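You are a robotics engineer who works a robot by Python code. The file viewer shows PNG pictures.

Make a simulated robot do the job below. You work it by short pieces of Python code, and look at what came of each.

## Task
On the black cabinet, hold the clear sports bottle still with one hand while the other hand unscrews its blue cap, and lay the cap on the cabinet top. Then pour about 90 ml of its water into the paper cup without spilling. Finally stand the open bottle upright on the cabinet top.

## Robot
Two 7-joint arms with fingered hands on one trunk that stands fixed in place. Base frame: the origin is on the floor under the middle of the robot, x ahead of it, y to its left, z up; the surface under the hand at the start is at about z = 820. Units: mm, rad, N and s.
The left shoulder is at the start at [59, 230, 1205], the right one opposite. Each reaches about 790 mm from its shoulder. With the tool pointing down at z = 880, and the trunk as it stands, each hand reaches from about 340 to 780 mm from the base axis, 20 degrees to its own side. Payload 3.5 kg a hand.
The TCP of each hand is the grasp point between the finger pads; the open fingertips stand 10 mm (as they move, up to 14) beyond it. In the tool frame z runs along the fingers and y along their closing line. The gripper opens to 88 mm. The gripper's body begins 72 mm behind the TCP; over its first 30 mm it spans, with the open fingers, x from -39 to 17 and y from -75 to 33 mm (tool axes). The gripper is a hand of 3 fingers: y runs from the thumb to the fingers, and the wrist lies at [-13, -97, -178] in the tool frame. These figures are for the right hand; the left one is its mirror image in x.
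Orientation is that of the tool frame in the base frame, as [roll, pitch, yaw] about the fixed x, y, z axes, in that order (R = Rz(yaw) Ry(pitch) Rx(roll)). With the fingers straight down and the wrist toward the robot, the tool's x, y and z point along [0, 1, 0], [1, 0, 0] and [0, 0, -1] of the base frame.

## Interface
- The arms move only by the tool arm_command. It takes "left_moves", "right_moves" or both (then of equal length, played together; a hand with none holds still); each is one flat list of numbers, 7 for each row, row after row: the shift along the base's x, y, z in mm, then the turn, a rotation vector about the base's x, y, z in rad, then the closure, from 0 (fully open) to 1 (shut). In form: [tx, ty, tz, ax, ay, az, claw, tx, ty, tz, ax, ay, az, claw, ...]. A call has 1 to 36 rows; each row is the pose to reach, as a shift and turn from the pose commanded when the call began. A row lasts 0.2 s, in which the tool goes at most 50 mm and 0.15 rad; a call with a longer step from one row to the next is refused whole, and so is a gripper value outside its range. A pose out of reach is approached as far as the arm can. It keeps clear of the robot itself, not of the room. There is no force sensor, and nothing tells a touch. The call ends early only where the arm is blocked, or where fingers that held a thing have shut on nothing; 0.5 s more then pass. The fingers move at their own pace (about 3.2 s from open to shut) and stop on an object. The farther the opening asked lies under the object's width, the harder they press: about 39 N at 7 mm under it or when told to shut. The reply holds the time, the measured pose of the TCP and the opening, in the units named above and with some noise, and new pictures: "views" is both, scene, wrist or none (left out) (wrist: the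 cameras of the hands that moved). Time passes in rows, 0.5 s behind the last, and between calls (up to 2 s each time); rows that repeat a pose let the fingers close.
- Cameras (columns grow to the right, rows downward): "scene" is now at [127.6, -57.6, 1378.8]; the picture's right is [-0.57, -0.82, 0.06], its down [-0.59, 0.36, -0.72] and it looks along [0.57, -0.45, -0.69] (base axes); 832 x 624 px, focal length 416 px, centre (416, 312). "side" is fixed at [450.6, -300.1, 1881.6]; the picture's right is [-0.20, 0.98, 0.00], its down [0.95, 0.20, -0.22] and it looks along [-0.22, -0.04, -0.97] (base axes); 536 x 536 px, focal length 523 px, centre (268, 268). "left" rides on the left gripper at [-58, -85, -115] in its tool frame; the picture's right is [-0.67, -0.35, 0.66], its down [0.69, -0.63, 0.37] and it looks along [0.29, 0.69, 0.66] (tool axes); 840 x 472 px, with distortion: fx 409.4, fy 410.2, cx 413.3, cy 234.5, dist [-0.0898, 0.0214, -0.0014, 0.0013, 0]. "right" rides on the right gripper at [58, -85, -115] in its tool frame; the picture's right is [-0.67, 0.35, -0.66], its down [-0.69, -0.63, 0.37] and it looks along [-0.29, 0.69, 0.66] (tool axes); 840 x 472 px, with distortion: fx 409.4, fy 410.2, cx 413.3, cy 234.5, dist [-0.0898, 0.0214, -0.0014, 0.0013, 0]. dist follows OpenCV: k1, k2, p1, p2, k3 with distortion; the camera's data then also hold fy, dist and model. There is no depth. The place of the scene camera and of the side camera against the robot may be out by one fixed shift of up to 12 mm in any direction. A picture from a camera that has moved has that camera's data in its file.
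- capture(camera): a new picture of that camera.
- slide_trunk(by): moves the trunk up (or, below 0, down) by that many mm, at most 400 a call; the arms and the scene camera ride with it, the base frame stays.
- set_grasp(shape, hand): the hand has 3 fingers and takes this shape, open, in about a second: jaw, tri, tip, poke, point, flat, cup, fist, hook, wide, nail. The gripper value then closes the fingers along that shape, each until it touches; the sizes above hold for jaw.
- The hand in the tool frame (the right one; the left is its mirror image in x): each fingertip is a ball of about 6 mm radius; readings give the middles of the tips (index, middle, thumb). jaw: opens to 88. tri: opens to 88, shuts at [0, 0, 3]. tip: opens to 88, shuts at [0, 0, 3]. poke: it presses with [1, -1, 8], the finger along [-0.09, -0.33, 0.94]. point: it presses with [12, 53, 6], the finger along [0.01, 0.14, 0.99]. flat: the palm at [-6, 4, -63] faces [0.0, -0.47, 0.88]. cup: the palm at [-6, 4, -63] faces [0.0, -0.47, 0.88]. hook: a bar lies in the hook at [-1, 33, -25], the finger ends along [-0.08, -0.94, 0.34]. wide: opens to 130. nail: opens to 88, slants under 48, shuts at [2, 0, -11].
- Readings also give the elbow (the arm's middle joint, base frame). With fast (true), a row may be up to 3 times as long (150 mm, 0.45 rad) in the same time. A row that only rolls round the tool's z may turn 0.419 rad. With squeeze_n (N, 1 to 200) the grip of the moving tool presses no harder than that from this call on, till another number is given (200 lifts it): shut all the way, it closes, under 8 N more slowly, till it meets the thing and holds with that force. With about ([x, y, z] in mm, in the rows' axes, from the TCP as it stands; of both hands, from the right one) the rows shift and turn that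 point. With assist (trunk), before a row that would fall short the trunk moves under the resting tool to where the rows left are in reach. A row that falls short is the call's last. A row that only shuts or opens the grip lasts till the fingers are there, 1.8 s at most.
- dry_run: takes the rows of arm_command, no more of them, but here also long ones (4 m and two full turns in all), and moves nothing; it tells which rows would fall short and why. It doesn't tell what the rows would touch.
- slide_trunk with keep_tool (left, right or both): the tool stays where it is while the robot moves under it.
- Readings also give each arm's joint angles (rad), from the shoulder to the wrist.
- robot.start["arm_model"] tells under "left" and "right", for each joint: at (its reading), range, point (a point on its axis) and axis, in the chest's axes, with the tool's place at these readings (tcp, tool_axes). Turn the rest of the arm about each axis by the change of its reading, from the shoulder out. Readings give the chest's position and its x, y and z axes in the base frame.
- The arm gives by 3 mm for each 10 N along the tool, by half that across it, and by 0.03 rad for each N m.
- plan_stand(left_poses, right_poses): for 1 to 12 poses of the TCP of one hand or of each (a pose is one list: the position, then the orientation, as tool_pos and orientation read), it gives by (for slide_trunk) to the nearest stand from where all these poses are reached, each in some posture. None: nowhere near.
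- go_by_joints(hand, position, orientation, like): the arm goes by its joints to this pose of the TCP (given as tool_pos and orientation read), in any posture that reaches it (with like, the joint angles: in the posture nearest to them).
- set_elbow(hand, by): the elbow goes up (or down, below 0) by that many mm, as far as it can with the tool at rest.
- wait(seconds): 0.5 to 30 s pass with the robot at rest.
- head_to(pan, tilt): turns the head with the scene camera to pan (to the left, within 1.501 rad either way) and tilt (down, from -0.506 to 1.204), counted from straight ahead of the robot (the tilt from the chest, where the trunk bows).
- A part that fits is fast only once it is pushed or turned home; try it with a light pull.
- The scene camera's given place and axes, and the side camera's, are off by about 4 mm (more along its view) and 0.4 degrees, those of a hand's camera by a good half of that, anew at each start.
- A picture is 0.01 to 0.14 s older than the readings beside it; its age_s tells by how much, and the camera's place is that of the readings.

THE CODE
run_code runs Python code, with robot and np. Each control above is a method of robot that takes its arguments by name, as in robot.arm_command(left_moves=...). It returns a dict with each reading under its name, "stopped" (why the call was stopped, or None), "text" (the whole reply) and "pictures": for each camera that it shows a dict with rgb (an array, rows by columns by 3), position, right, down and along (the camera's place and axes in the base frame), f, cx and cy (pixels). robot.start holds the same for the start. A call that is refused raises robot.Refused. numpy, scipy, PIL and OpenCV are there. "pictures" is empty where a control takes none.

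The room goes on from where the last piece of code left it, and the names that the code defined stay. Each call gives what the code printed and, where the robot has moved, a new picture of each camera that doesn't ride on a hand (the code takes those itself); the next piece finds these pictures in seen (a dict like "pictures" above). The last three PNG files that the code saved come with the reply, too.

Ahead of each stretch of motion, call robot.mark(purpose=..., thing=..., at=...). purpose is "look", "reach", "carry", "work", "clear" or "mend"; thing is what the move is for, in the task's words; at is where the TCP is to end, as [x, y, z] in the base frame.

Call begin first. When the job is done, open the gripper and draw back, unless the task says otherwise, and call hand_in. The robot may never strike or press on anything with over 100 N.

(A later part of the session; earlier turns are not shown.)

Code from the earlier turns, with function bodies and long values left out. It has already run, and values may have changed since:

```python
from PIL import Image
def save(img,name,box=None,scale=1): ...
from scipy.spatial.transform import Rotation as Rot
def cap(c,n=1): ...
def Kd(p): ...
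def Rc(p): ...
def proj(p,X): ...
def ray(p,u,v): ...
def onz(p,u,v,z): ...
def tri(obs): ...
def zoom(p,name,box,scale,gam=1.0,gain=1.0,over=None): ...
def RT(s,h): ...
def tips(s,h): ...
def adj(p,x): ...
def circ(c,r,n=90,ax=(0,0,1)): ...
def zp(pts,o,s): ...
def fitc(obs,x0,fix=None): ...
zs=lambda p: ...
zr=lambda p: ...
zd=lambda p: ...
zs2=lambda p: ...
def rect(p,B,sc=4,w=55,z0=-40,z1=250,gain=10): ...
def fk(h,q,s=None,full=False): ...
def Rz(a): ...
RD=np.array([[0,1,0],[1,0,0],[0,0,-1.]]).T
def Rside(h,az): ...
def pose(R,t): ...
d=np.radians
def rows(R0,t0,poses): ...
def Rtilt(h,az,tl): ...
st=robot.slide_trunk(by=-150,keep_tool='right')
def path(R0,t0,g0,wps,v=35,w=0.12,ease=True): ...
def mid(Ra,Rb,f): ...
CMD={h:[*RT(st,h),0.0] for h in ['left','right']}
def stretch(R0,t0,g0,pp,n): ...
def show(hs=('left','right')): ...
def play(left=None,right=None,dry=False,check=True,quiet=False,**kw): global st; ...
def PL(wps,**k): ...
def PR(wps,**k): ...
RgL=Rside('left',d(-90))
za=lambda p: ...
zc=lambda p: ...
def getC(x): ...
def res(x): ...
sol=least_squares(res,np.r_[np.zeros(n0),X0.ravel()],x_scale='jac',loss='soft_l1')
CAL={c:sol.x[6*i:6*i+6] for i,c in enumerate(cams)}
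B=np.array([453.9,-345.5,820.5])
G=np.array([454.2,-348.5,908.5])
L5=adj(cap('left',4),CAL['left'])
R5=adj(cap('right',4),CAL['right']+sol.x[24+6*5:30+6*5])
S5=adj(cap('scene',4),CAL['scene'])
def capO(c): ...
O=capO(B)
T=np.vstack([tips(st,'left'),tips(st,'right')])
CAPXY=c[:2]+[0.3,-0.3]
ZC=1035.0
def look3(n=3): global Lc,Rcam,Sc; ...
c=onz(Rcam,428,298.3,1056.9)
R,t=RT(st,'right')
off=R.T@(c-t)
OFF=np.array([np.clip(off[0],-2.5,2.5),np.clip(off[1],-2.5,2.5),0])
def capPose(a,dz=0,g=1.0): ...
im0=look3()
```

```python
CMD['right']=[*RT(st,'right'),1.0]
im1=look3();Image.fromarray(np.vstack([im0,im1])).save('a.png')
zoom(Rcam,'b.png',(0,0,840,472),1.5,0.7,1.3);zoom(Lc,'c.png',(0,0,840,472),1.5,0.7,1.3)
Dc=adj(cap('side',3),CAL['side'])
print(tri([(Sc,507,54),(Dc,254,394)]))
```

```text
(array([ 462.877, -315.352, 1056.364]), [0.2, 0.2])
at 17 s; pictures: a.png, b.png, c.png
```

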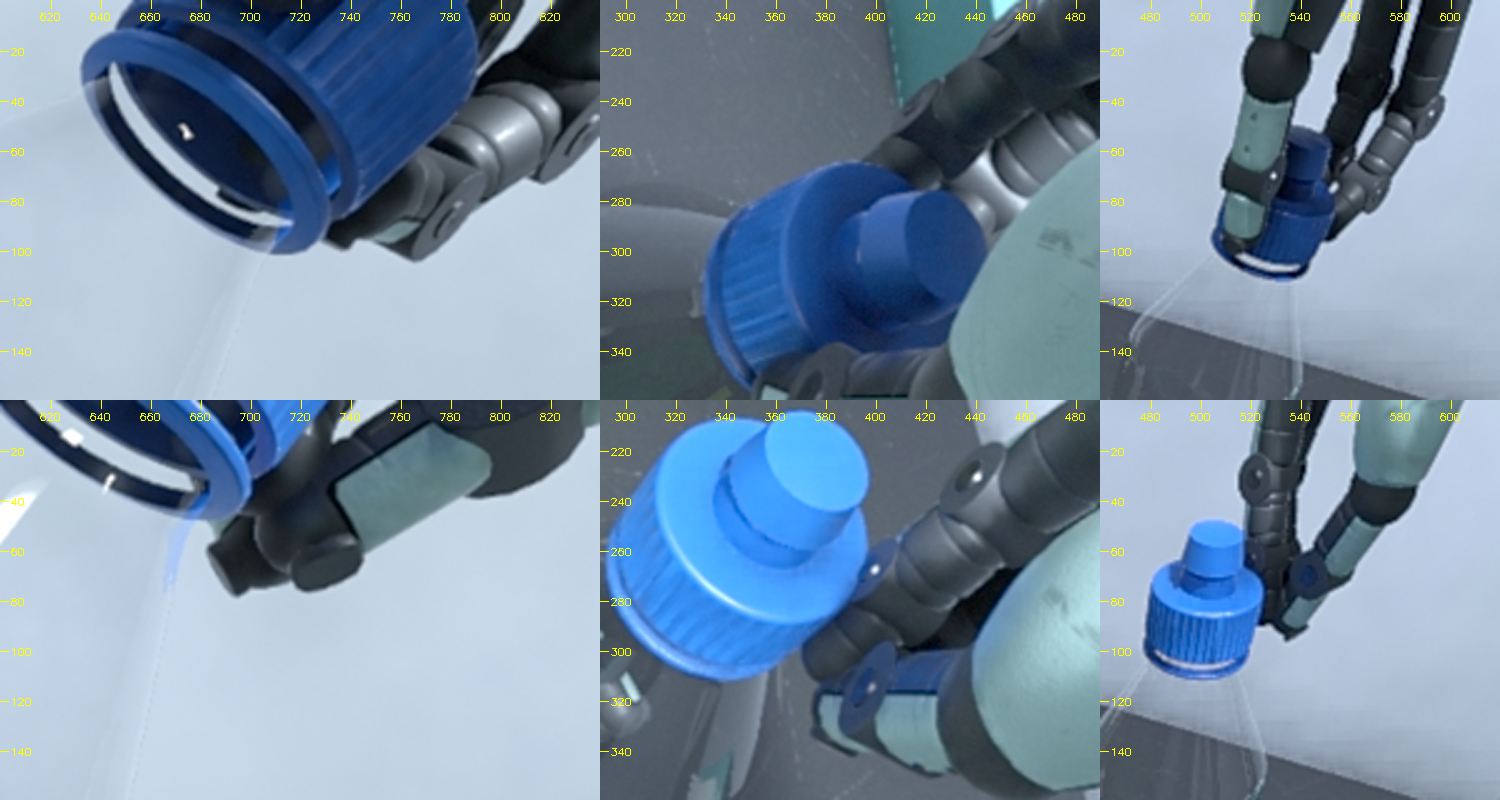

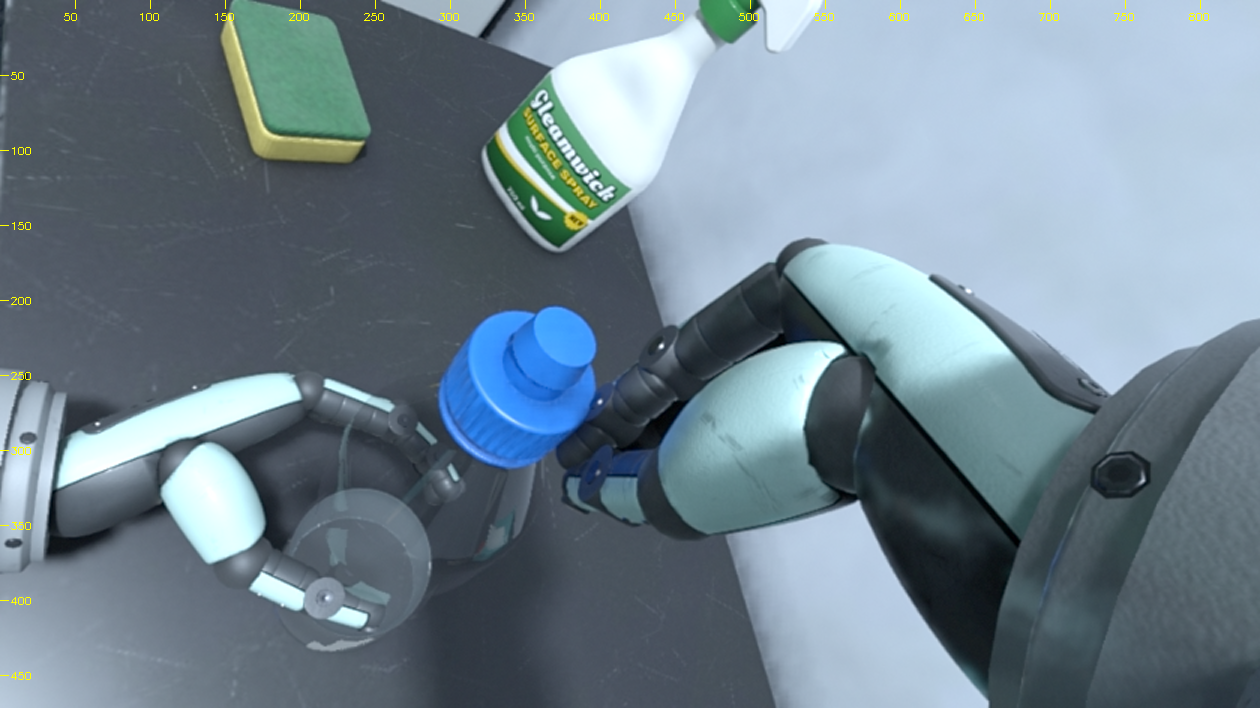

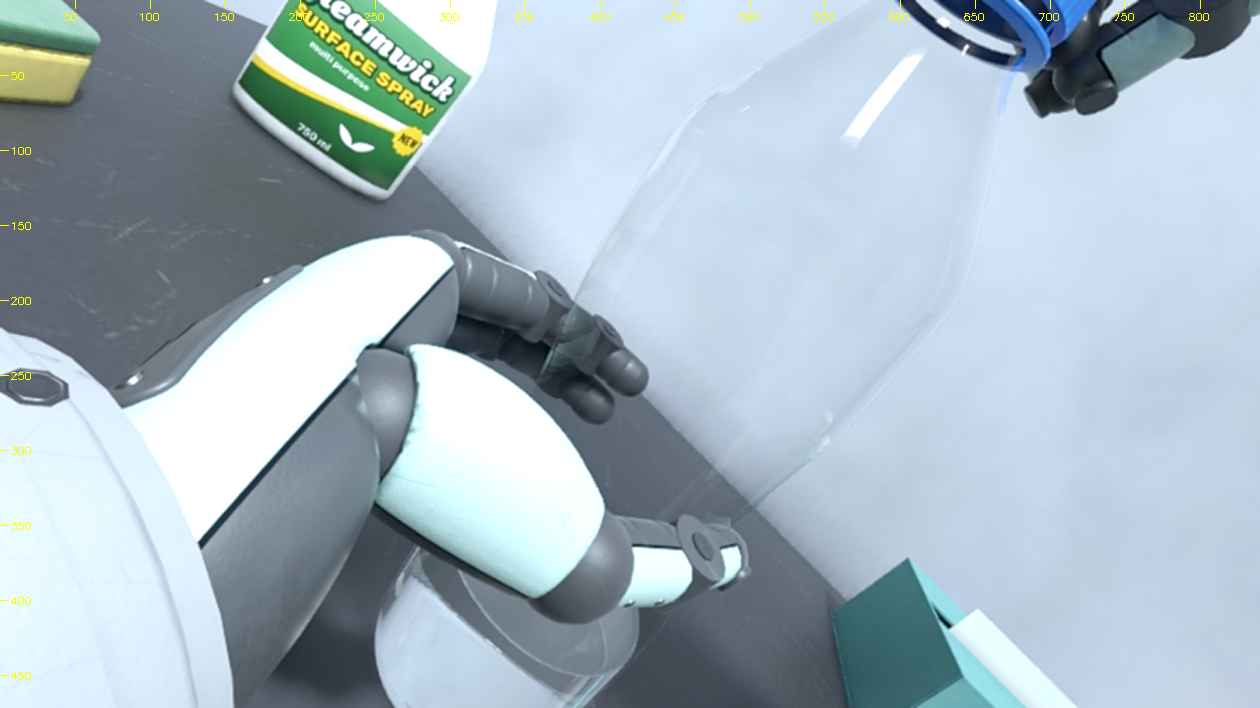

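```python
top,e=tri([(Sc,507,53.5),(Dc,254,394),(Rcam,376,224)]);print(top,e)
w,e=tri([(Sc,474.5,232),(Rcam,243,369.5)]);print(w,e)
ax=(top-w)/np.linalg.norm(top-w);base=top-ax*236.4;print(ax,np.degrees(np.arccos(ax[2])),base)
PROF=np.array([(0,31),(4,32.8),(45,32.8),(87,28.7),(125,32.5),(158,32.5),(197,14),(201,17),(221,17.2),(236.4,8.2)])
def botO(base,ax,n=40): return np.vstack([circ(base+ax*h,r,n,ax) for h,r in PROF])
O=botO(base,ax)
zoom(Sc,'a.png',(400,30,580,290),4,0.6,1.4,O);zoom(Rcam,'b.png',(150,190,430,450),4,0.6,1.4,O);zoom(Lc,'c.png',(0,0,840,472),1.5,0.7,1.3,O)
```

```text
[ 463.01  -314.611 1057.062] [0.7, 0.6, 1.1]
[ 455.507 -349.408  867.469] [2.5, 2.5]
[0.039 0.18  0.983] 10.633461967743626 [ 453.815 -357.253  824.722]
at 17 s; pictures: a.png, b.png, c.png
```

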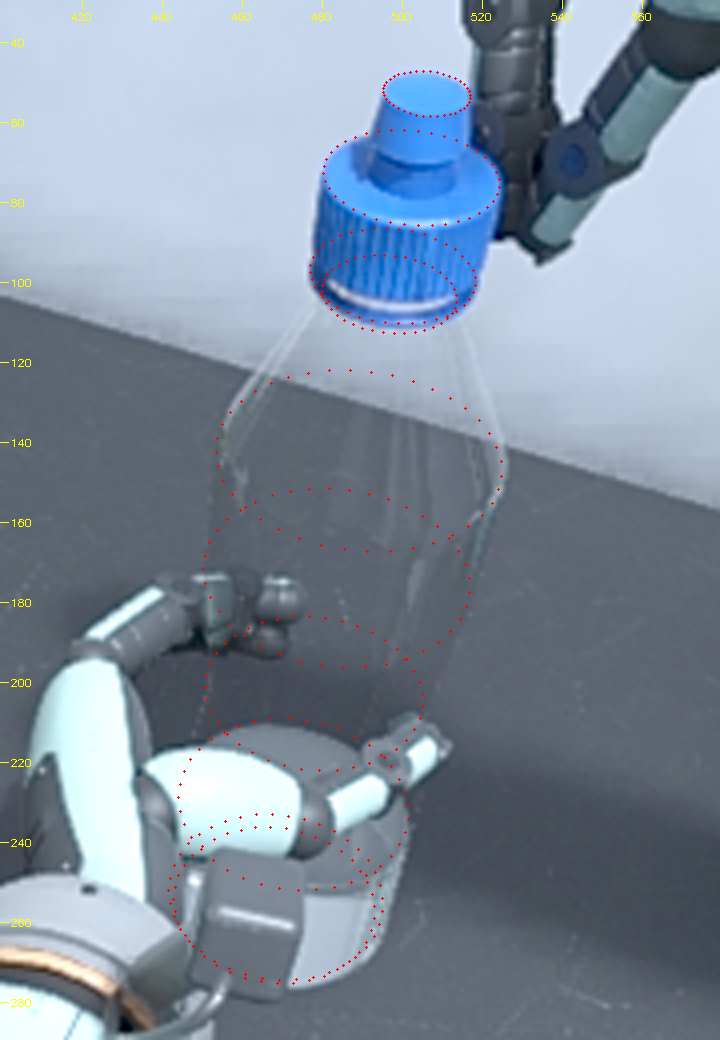

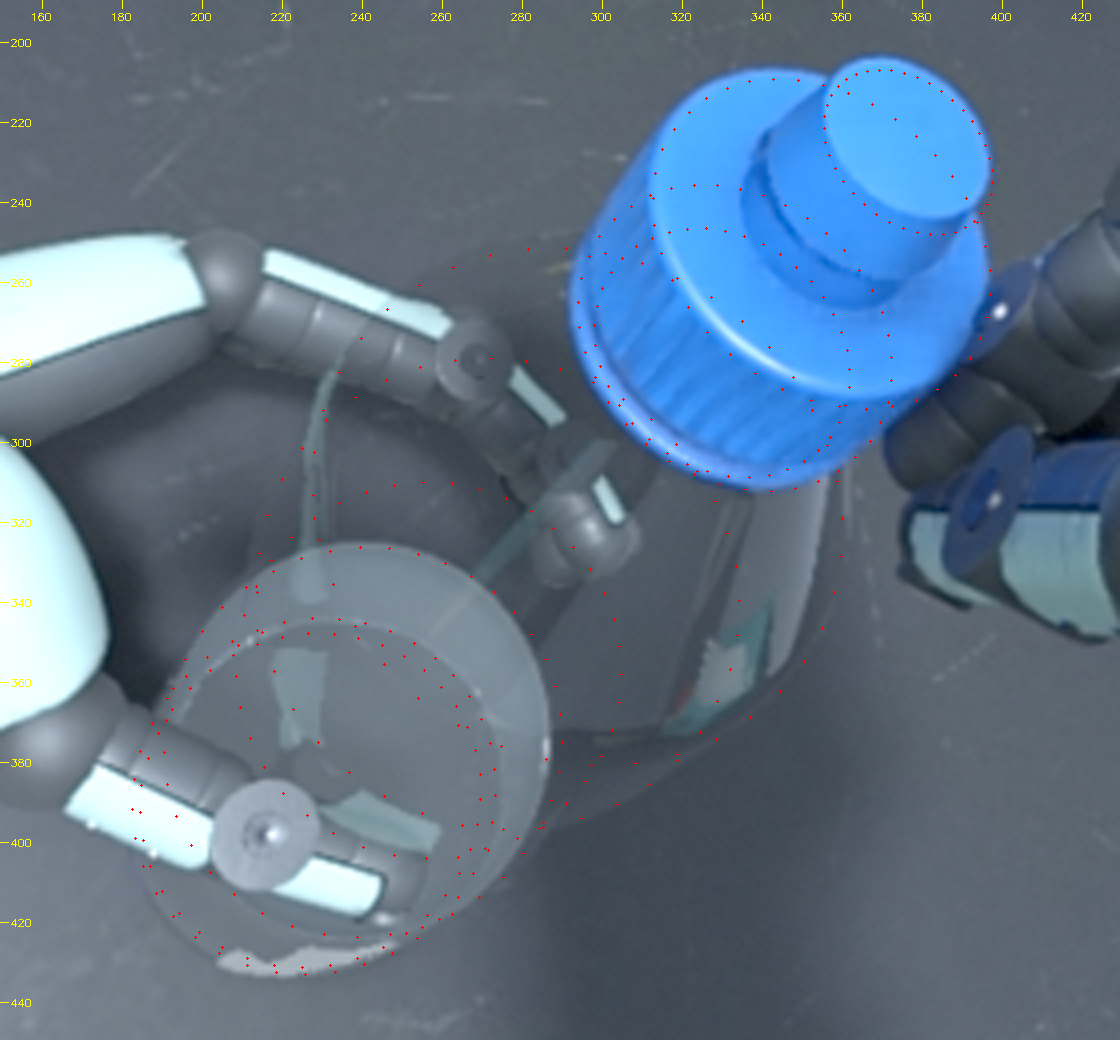

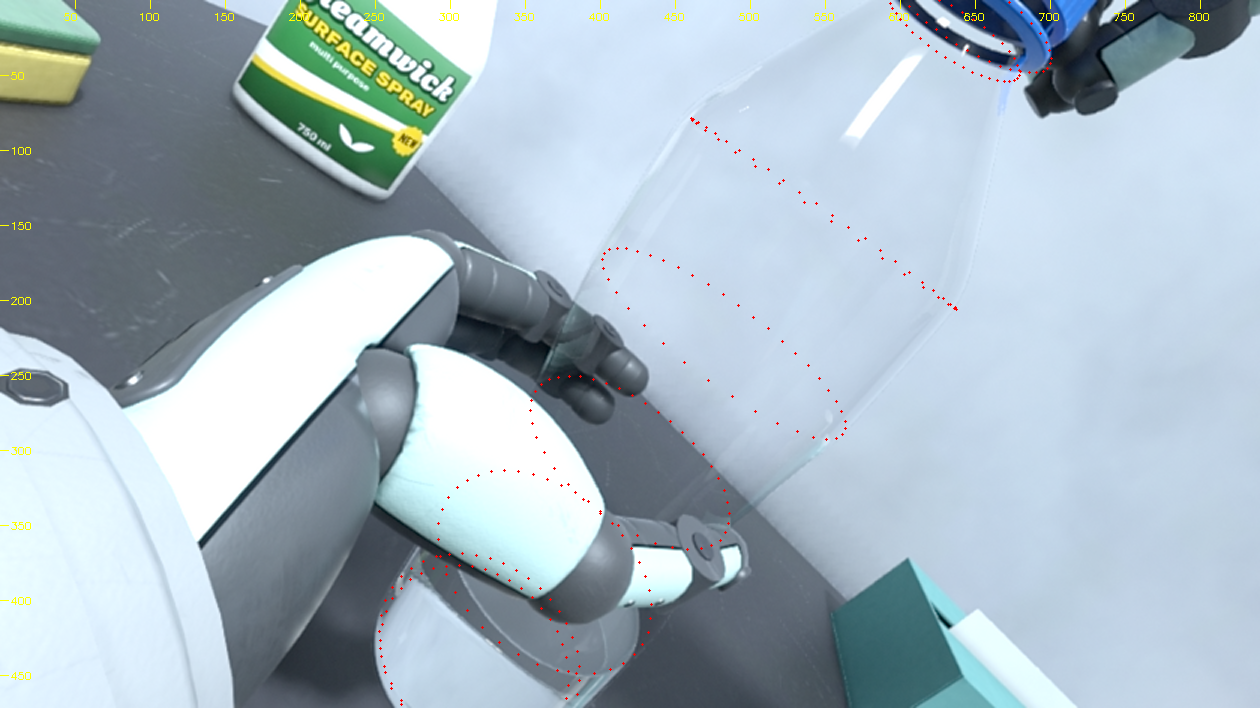

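```python
robot.mark(purpose='mend',thing='clear sports bottle',at=[454,-356,964])
rv=np.cross(ax,[0,0,1.]);rv=rv/np.linalg.norm(rv)*np.arccos(ax[2])
Bn=np.array([453.5,-343.,820.5]);R0,t0,_=CMD['left']
def upr(f,lift=0):
    Q=Rot.from_rotvec(rv*f).as_matrix();return (Q@R0,base+(Bn-base)*f+Q@(t0-base)+[0,0,lift],1.0)
lp=[tuple(CMD['left'])]*3+PL([upr(.4,2),upr(.85,2),upr(1,0.5)],v=3,w=0.04)
Rr0,tr0,_=CMD['right']
rp=PR([(Rr0,tr0+[0,-3,35],1.0),(Rz(d(-40))@RD,[453.5,-344,1083],0.65),(Rz(d(-80))@RD,[453.5,-343,1083],0.3)])
G2=np.array([454,-356,964.])
print(play(left=lp+path(*lp[-1],[(RgL,G2,0.05)]),dry=True).split('\n')[0])
play(left=lp,right=rp)
look3();O=botO(Bn,np.array([0,0,1.]))
zoom(Sc,'a.png',(400,30,580,290),4,0.6,1.4,O);zoom(Rcam,'b.png',(120,250,430,472),4,0.6,1.4,O)
```

```text
every row is in reach
left pos [ 452.1 -348.2  907. ] err [1.505 1.304 2.067] rot err deg [-0.349  0.238  0.462] w 38.4 
   q [1.557, -0.035, -1.201, 1.501, 0.122, -1.052, 2.995] elbow [383.0, 115.0, 894.4] tips [[-6.1, 28.6, 3.3], [7.2, 31.1, 2.2], [-0.7, -29.0, 1.9]]
right pos [ 453.7 -343.3 1082.5] err [ 0.2 -0.3 -0.5] rot err deg [-0.156  0.031 -0.26 ] w 60.7 
   q [0.239, 2.574, 0.45, 1.81, 2.752, -2.206, 2.71] elbow [174.2, -389.3, 1254.2] tips [[4.8, 36.4, 3.7], [-8.7, 36.4, 4.1], [-0.3, -37.5, 2.6]]
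clock 20.9 stopped None chest [70.4, -0.3, 1011.8]
at 21 s; pictures: scene, side, a.png, b.png
```

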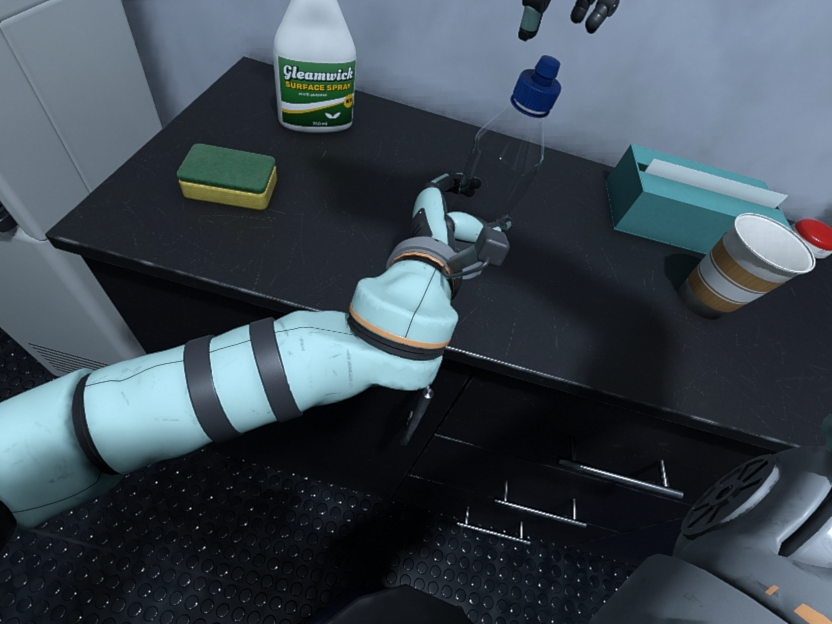

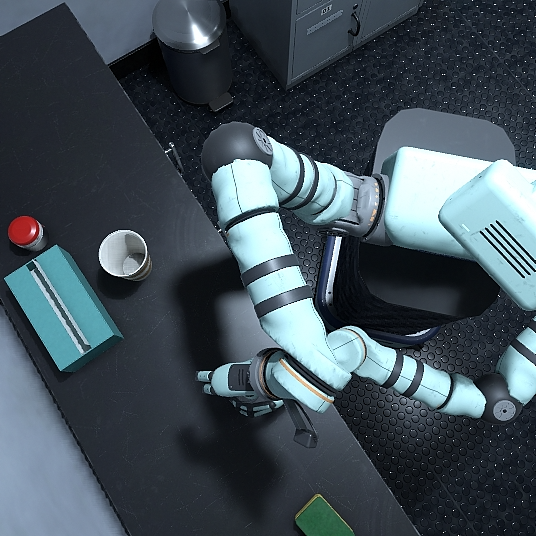

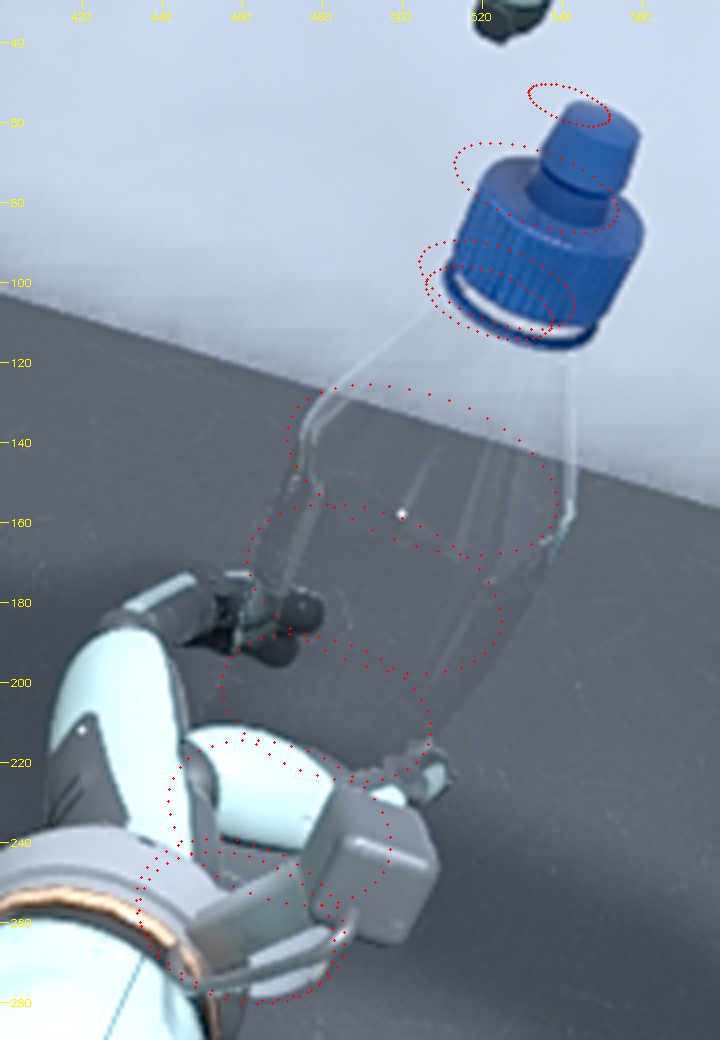

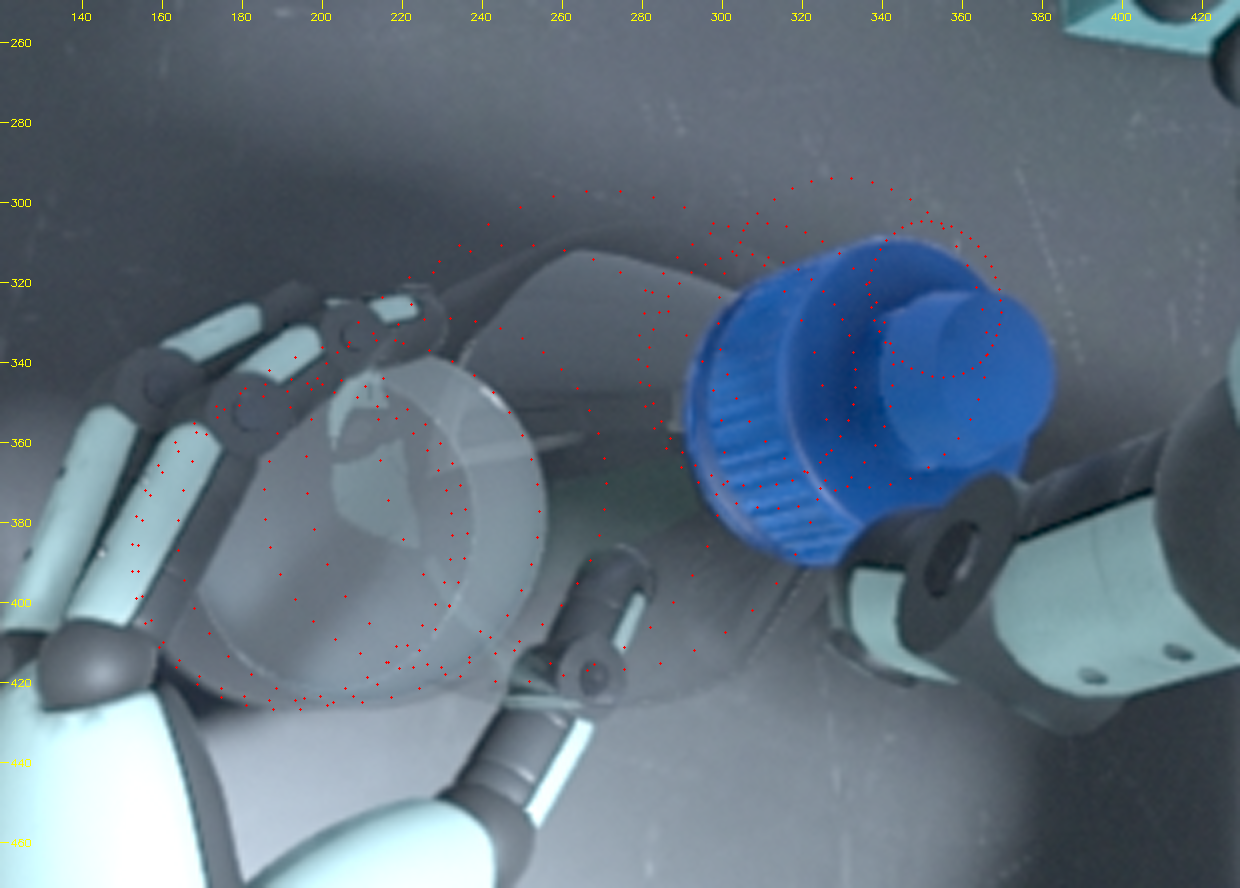

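```python
R0,t0,_=CMD['left']
G2=np.array([454.2,-356,964.])
play(left=[(R0,t0,0.03)]+path(R0,t0,0.03,[(RgL,G2,0.03)],v=20,w=0.06))
look3();O=botO(Bn,np.array([0,0,1.]))
zoom(Sc,'a.png',(400,30,580,290),4,0.6,1.4,O);zoom(Rcam,'b.png',(120,250,430,472),4,0.6,1.4,O)
```

```text
left pos [ 456.2 -356.3  965.8] err [ 2.  -0.3  1.8] rot err deg [-0.196  0.095  0.275] w 86.4 
   q [1.532, -0.087, -1.072, 1.484, 0.017, -0.984, 3.028] elbow [374.8, 101.8, 889.2] tips [[-4.4, 48.0, 2.8], [8.9, 49.3, 2.6], [0.2, -48.5, 2.0]]
clock 24.0 stopped None chest [70.7, -0.7, 1011.7]
at 24 s; pictures: scene, side, a.png, b.png
```

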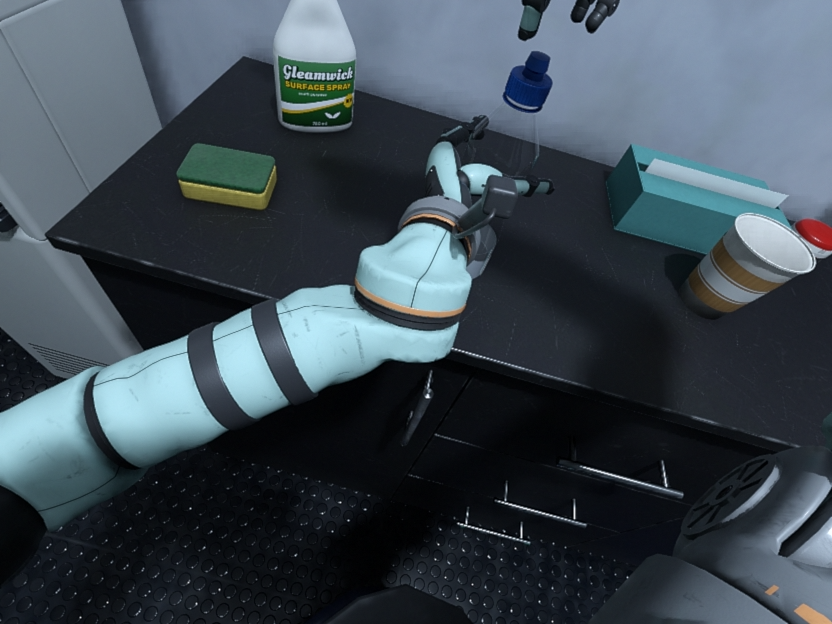

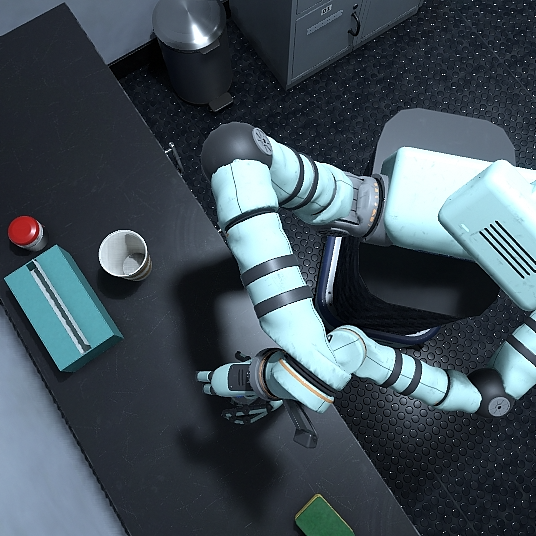

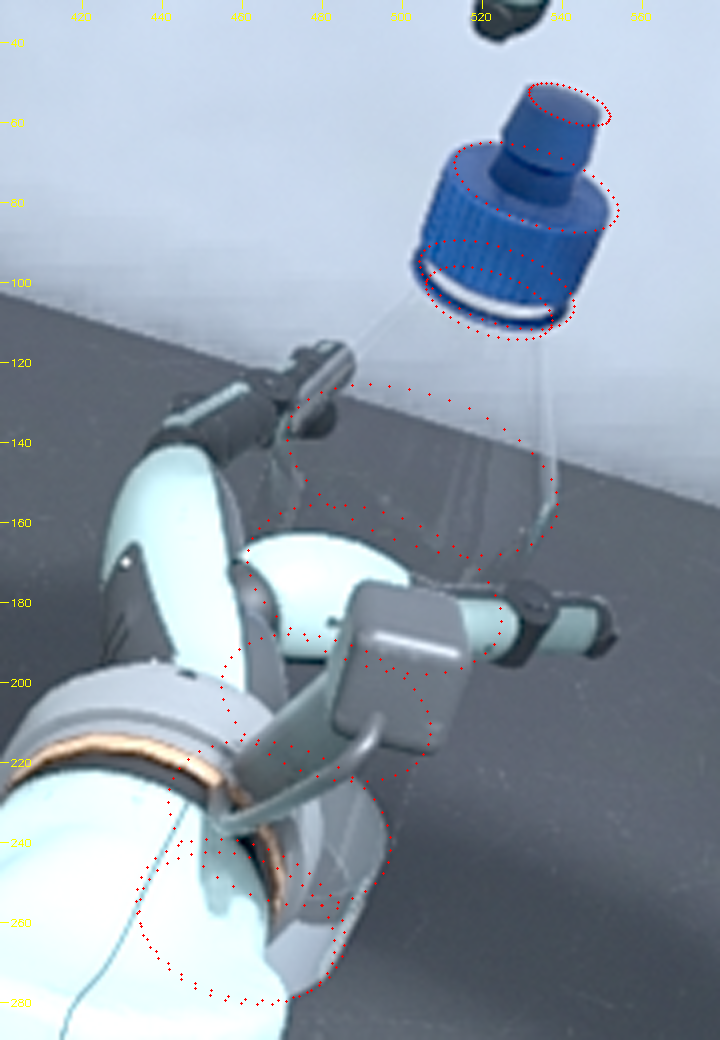

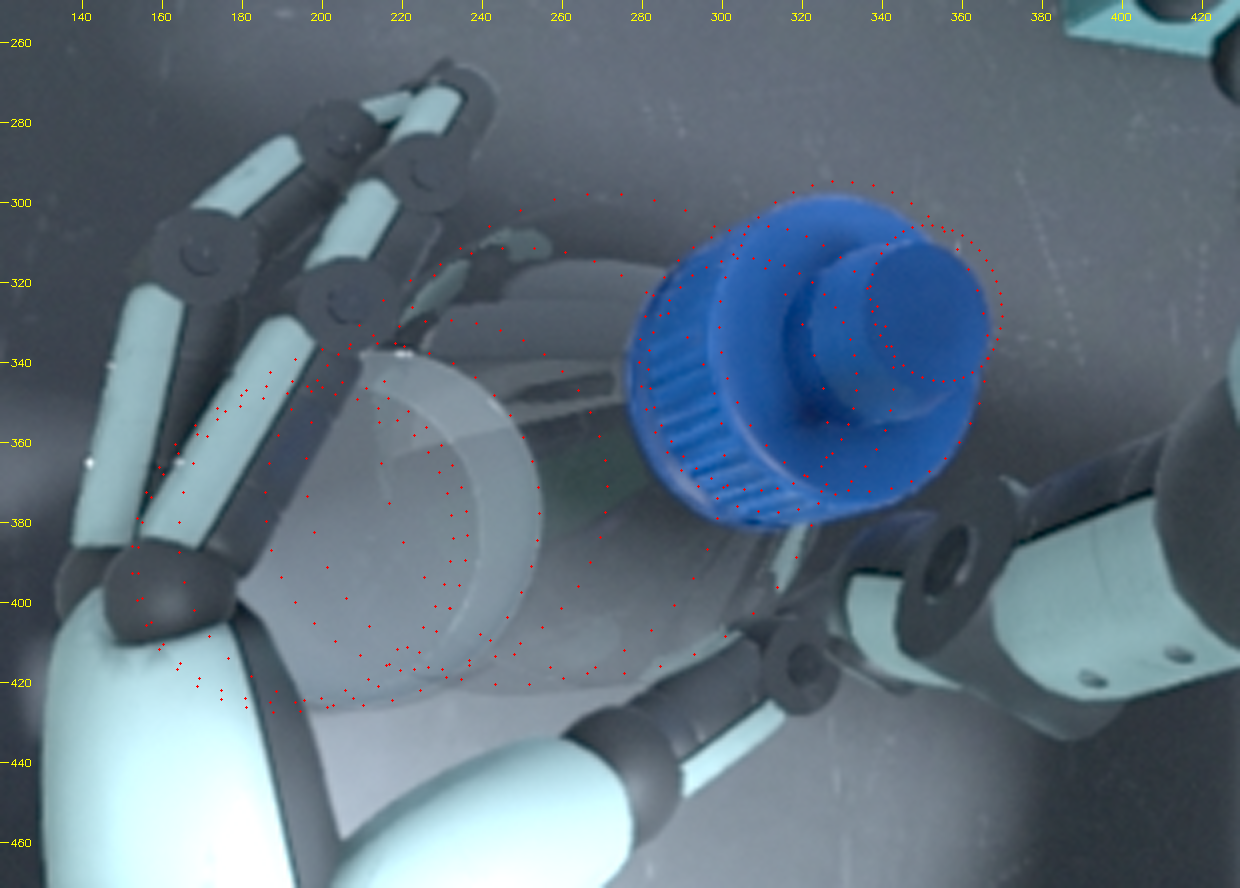

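```python
print(onz(Rcam,351.3,328.3,1056.9))
G2=np.array([451,-354.5,963.])
play(left=[(RgL,G2,0.1),(RgL,G2,1.0),(RgL,G2-[0,0,1],1.0),(RgL,G2-[0,0,2],1.0)])
look3();O=botO(np.array([453,-342,820.5]),np.array([0,0,1.]))
zoom(Sc,'a.png',(400,30,580,290),4,0.6,1.4,O);zoom(Rcam,'b.png',(120,250,430,472),4,0.6,1.4,O);zoom(Lc,'c.png',(0,0,840,472),1.5,0.7,1.3,O)
```

```text
[ 453.502 -340.941 1056.9  ]
left pos [ 452.2 -353.6  964.9] err [1.2 0.9 3.9] rot err deg [-0.196  0.095  0.275] w 62.4 
   q [1.52, -0.086, -1.073, 1.501, 0.014, -0.993, 3.026] elbow [372.7, 106.6, 888.8] tips [[-4.5, 34.4, 3.8], [8.2, 34.4, 3.9], [-1.9, -30.5, 4.3]]
clock 25.3 stopped None chest [70.3, -0.4, 1011.8]
at 25 s; pictures: scene, side, a.png, b.png, c.png
```

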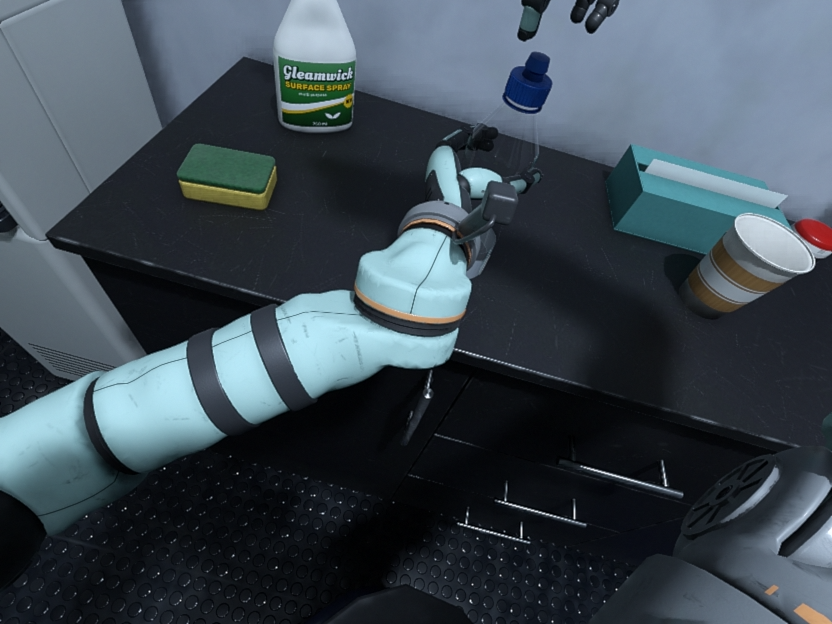

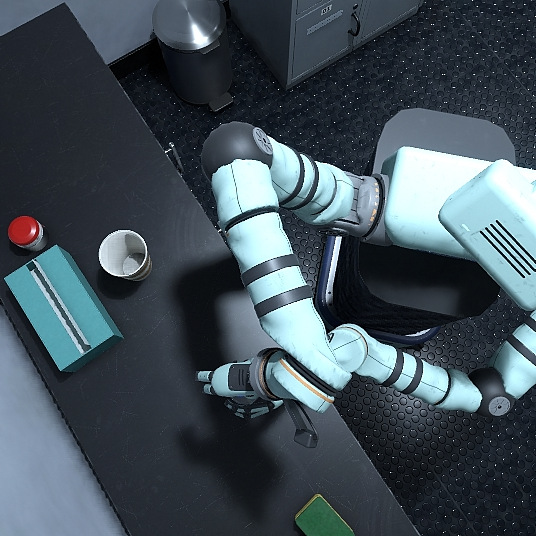

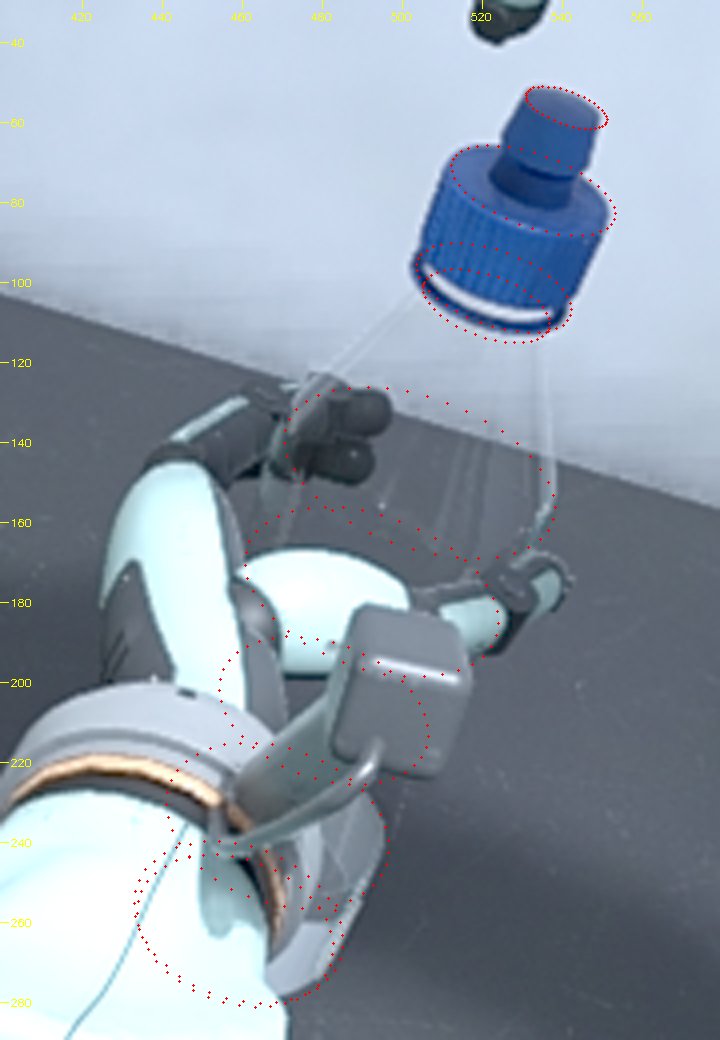

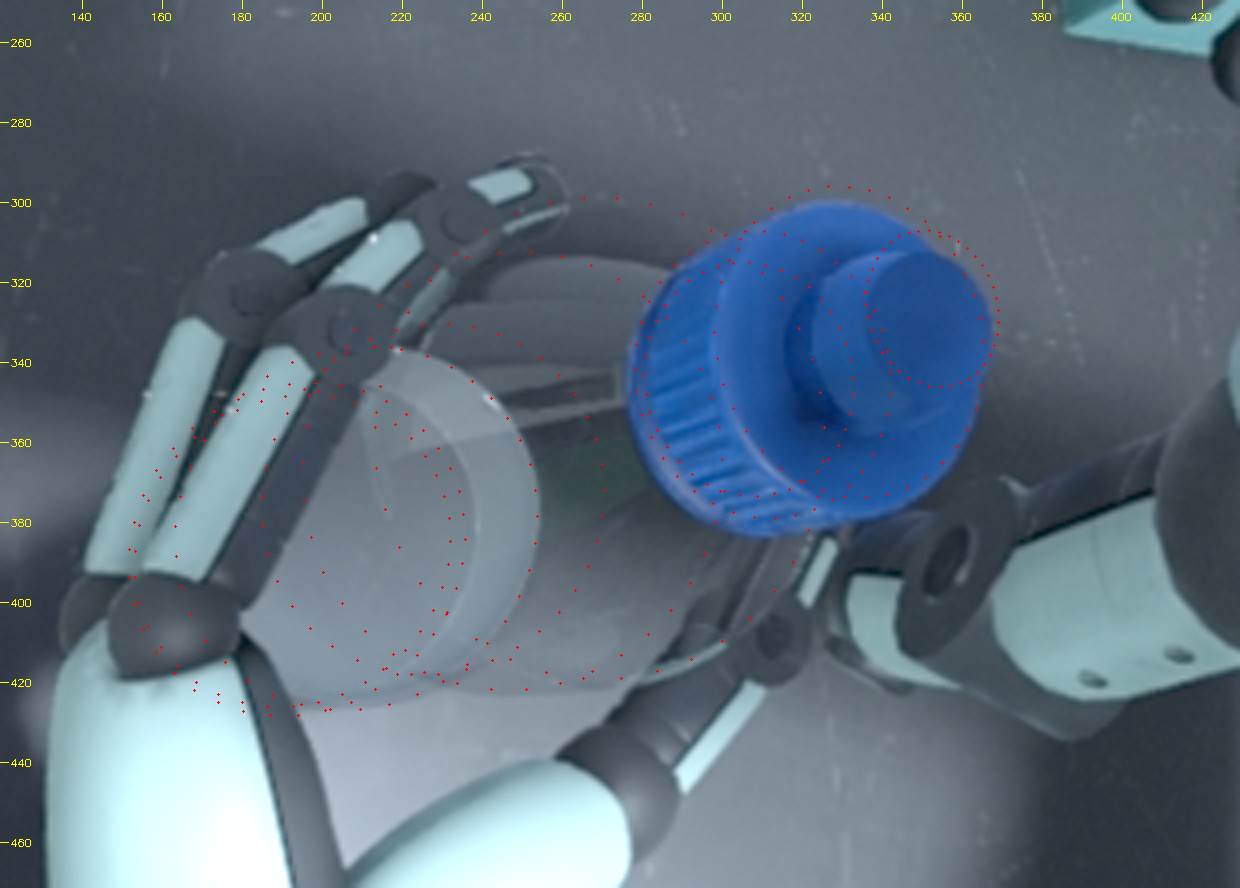

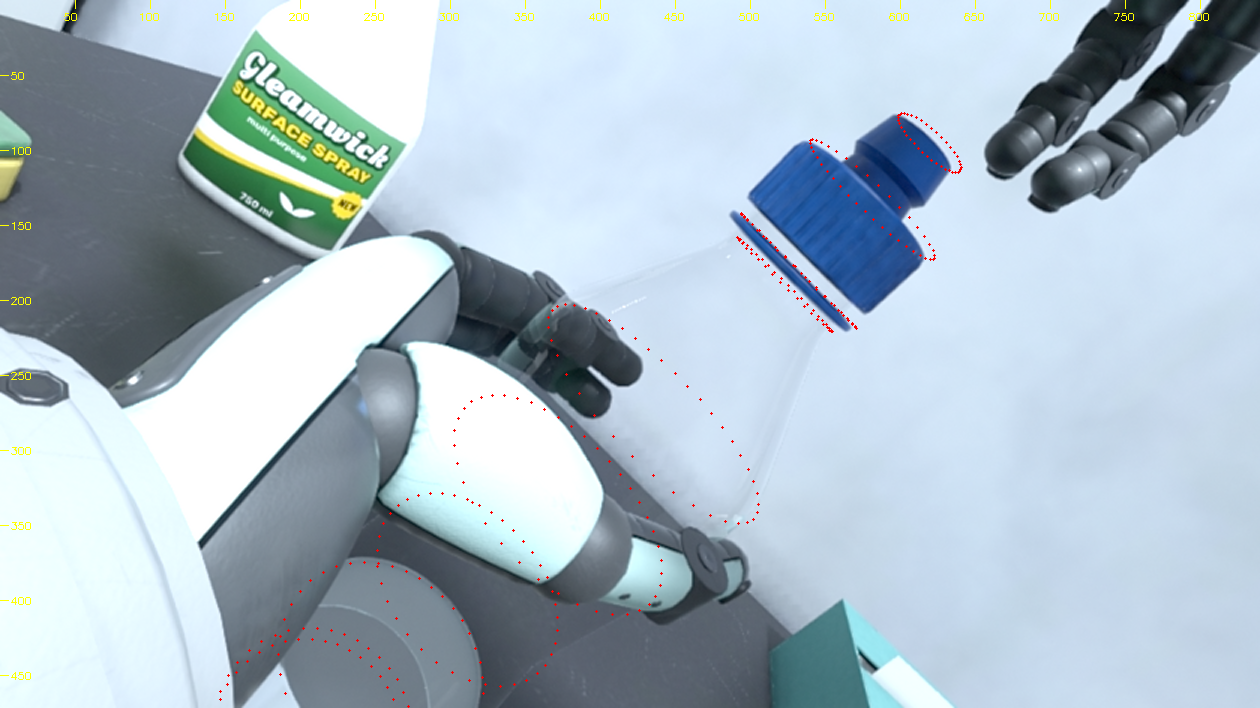

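```python
c=onz(Rcam,352,331,1056.9);print(c,tri([(Rcam,352,331),(Lc,616,94)]))
CAPXY=c[:2].copy();OFF=np.array([-2.0,-1.5,0]);ZC=1035.5
robot.mark(purpose='mend',thing='blue cap',at=list(capPose(-80)[1]))
play(right=PR([capPose(-80,0,0.38)],v=20)+[capPose(-80)]);show(['left'])
def look3(n=3):
    global Lc,Rcam,Sc
    Lc=adj(cap('left',n),CAL['left']);Rcam=adj(cap('right',n),CAL['right']);Sc=adj(cap('scene',n),CAL['scene'])
    a=zoom(Lc,None,(470,60,670,240),2.5,0.55,1.2);b=zoom(Rcam,None,(300,210,500,390),2.5,0.6,1.5);c=zoom(Sc,None,(475,30,575,120),5,0.6,1.3)
    return np.hstack([a,b,c])
im0=look3();Image.fromarray(im0).save('a.png');zoom(Lc,'c.png',(440,20,720,260),4.5,0.55,1.3)
```

```text
[ 452.108 -340.158 1056.9  ] (array([ 452.235, -340.287, 1056.261]), [0.4, 0.4])
right pos [ 453.7 -342.1 1035.8] err [-0.638 -0.812  0.3  ] rot err deg [-0.1    0.041 -0.03 ] w 17.0 
   q [0.162, 2.52, 0.475, 1.936, 2.635, -2.105, 2.779] elbow [182.3, -407.2, 1243.7] tips [[7.5, 16.0, 4.4], [-10.6, 15.6, 3.0], [-1.4, -21.0, 2.2]]
clock 28.7 stopped None chest [69.9, -0.8, 1014.0]
left pos [ 450.5 -353.4  965.1] err [-0.5  1.1  4.1] rot err deg [-0.166  0.352  0.218] w 61.1 
   q [1.518, -0.089, -1.073, 1.497, 0.016, -0.993, 3.026] elbow [371.0, 106.1, 886.8] tips [[-5.0, 34.5, 4.5], [8.2, 34.4, 3.9], [-1.6, -30.5, 3.4]]
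clock 28.7 stopped None chest [69.9, -0.8, 1014.0]
at 29 s; pictures: scene, side, a.png, c.png
```

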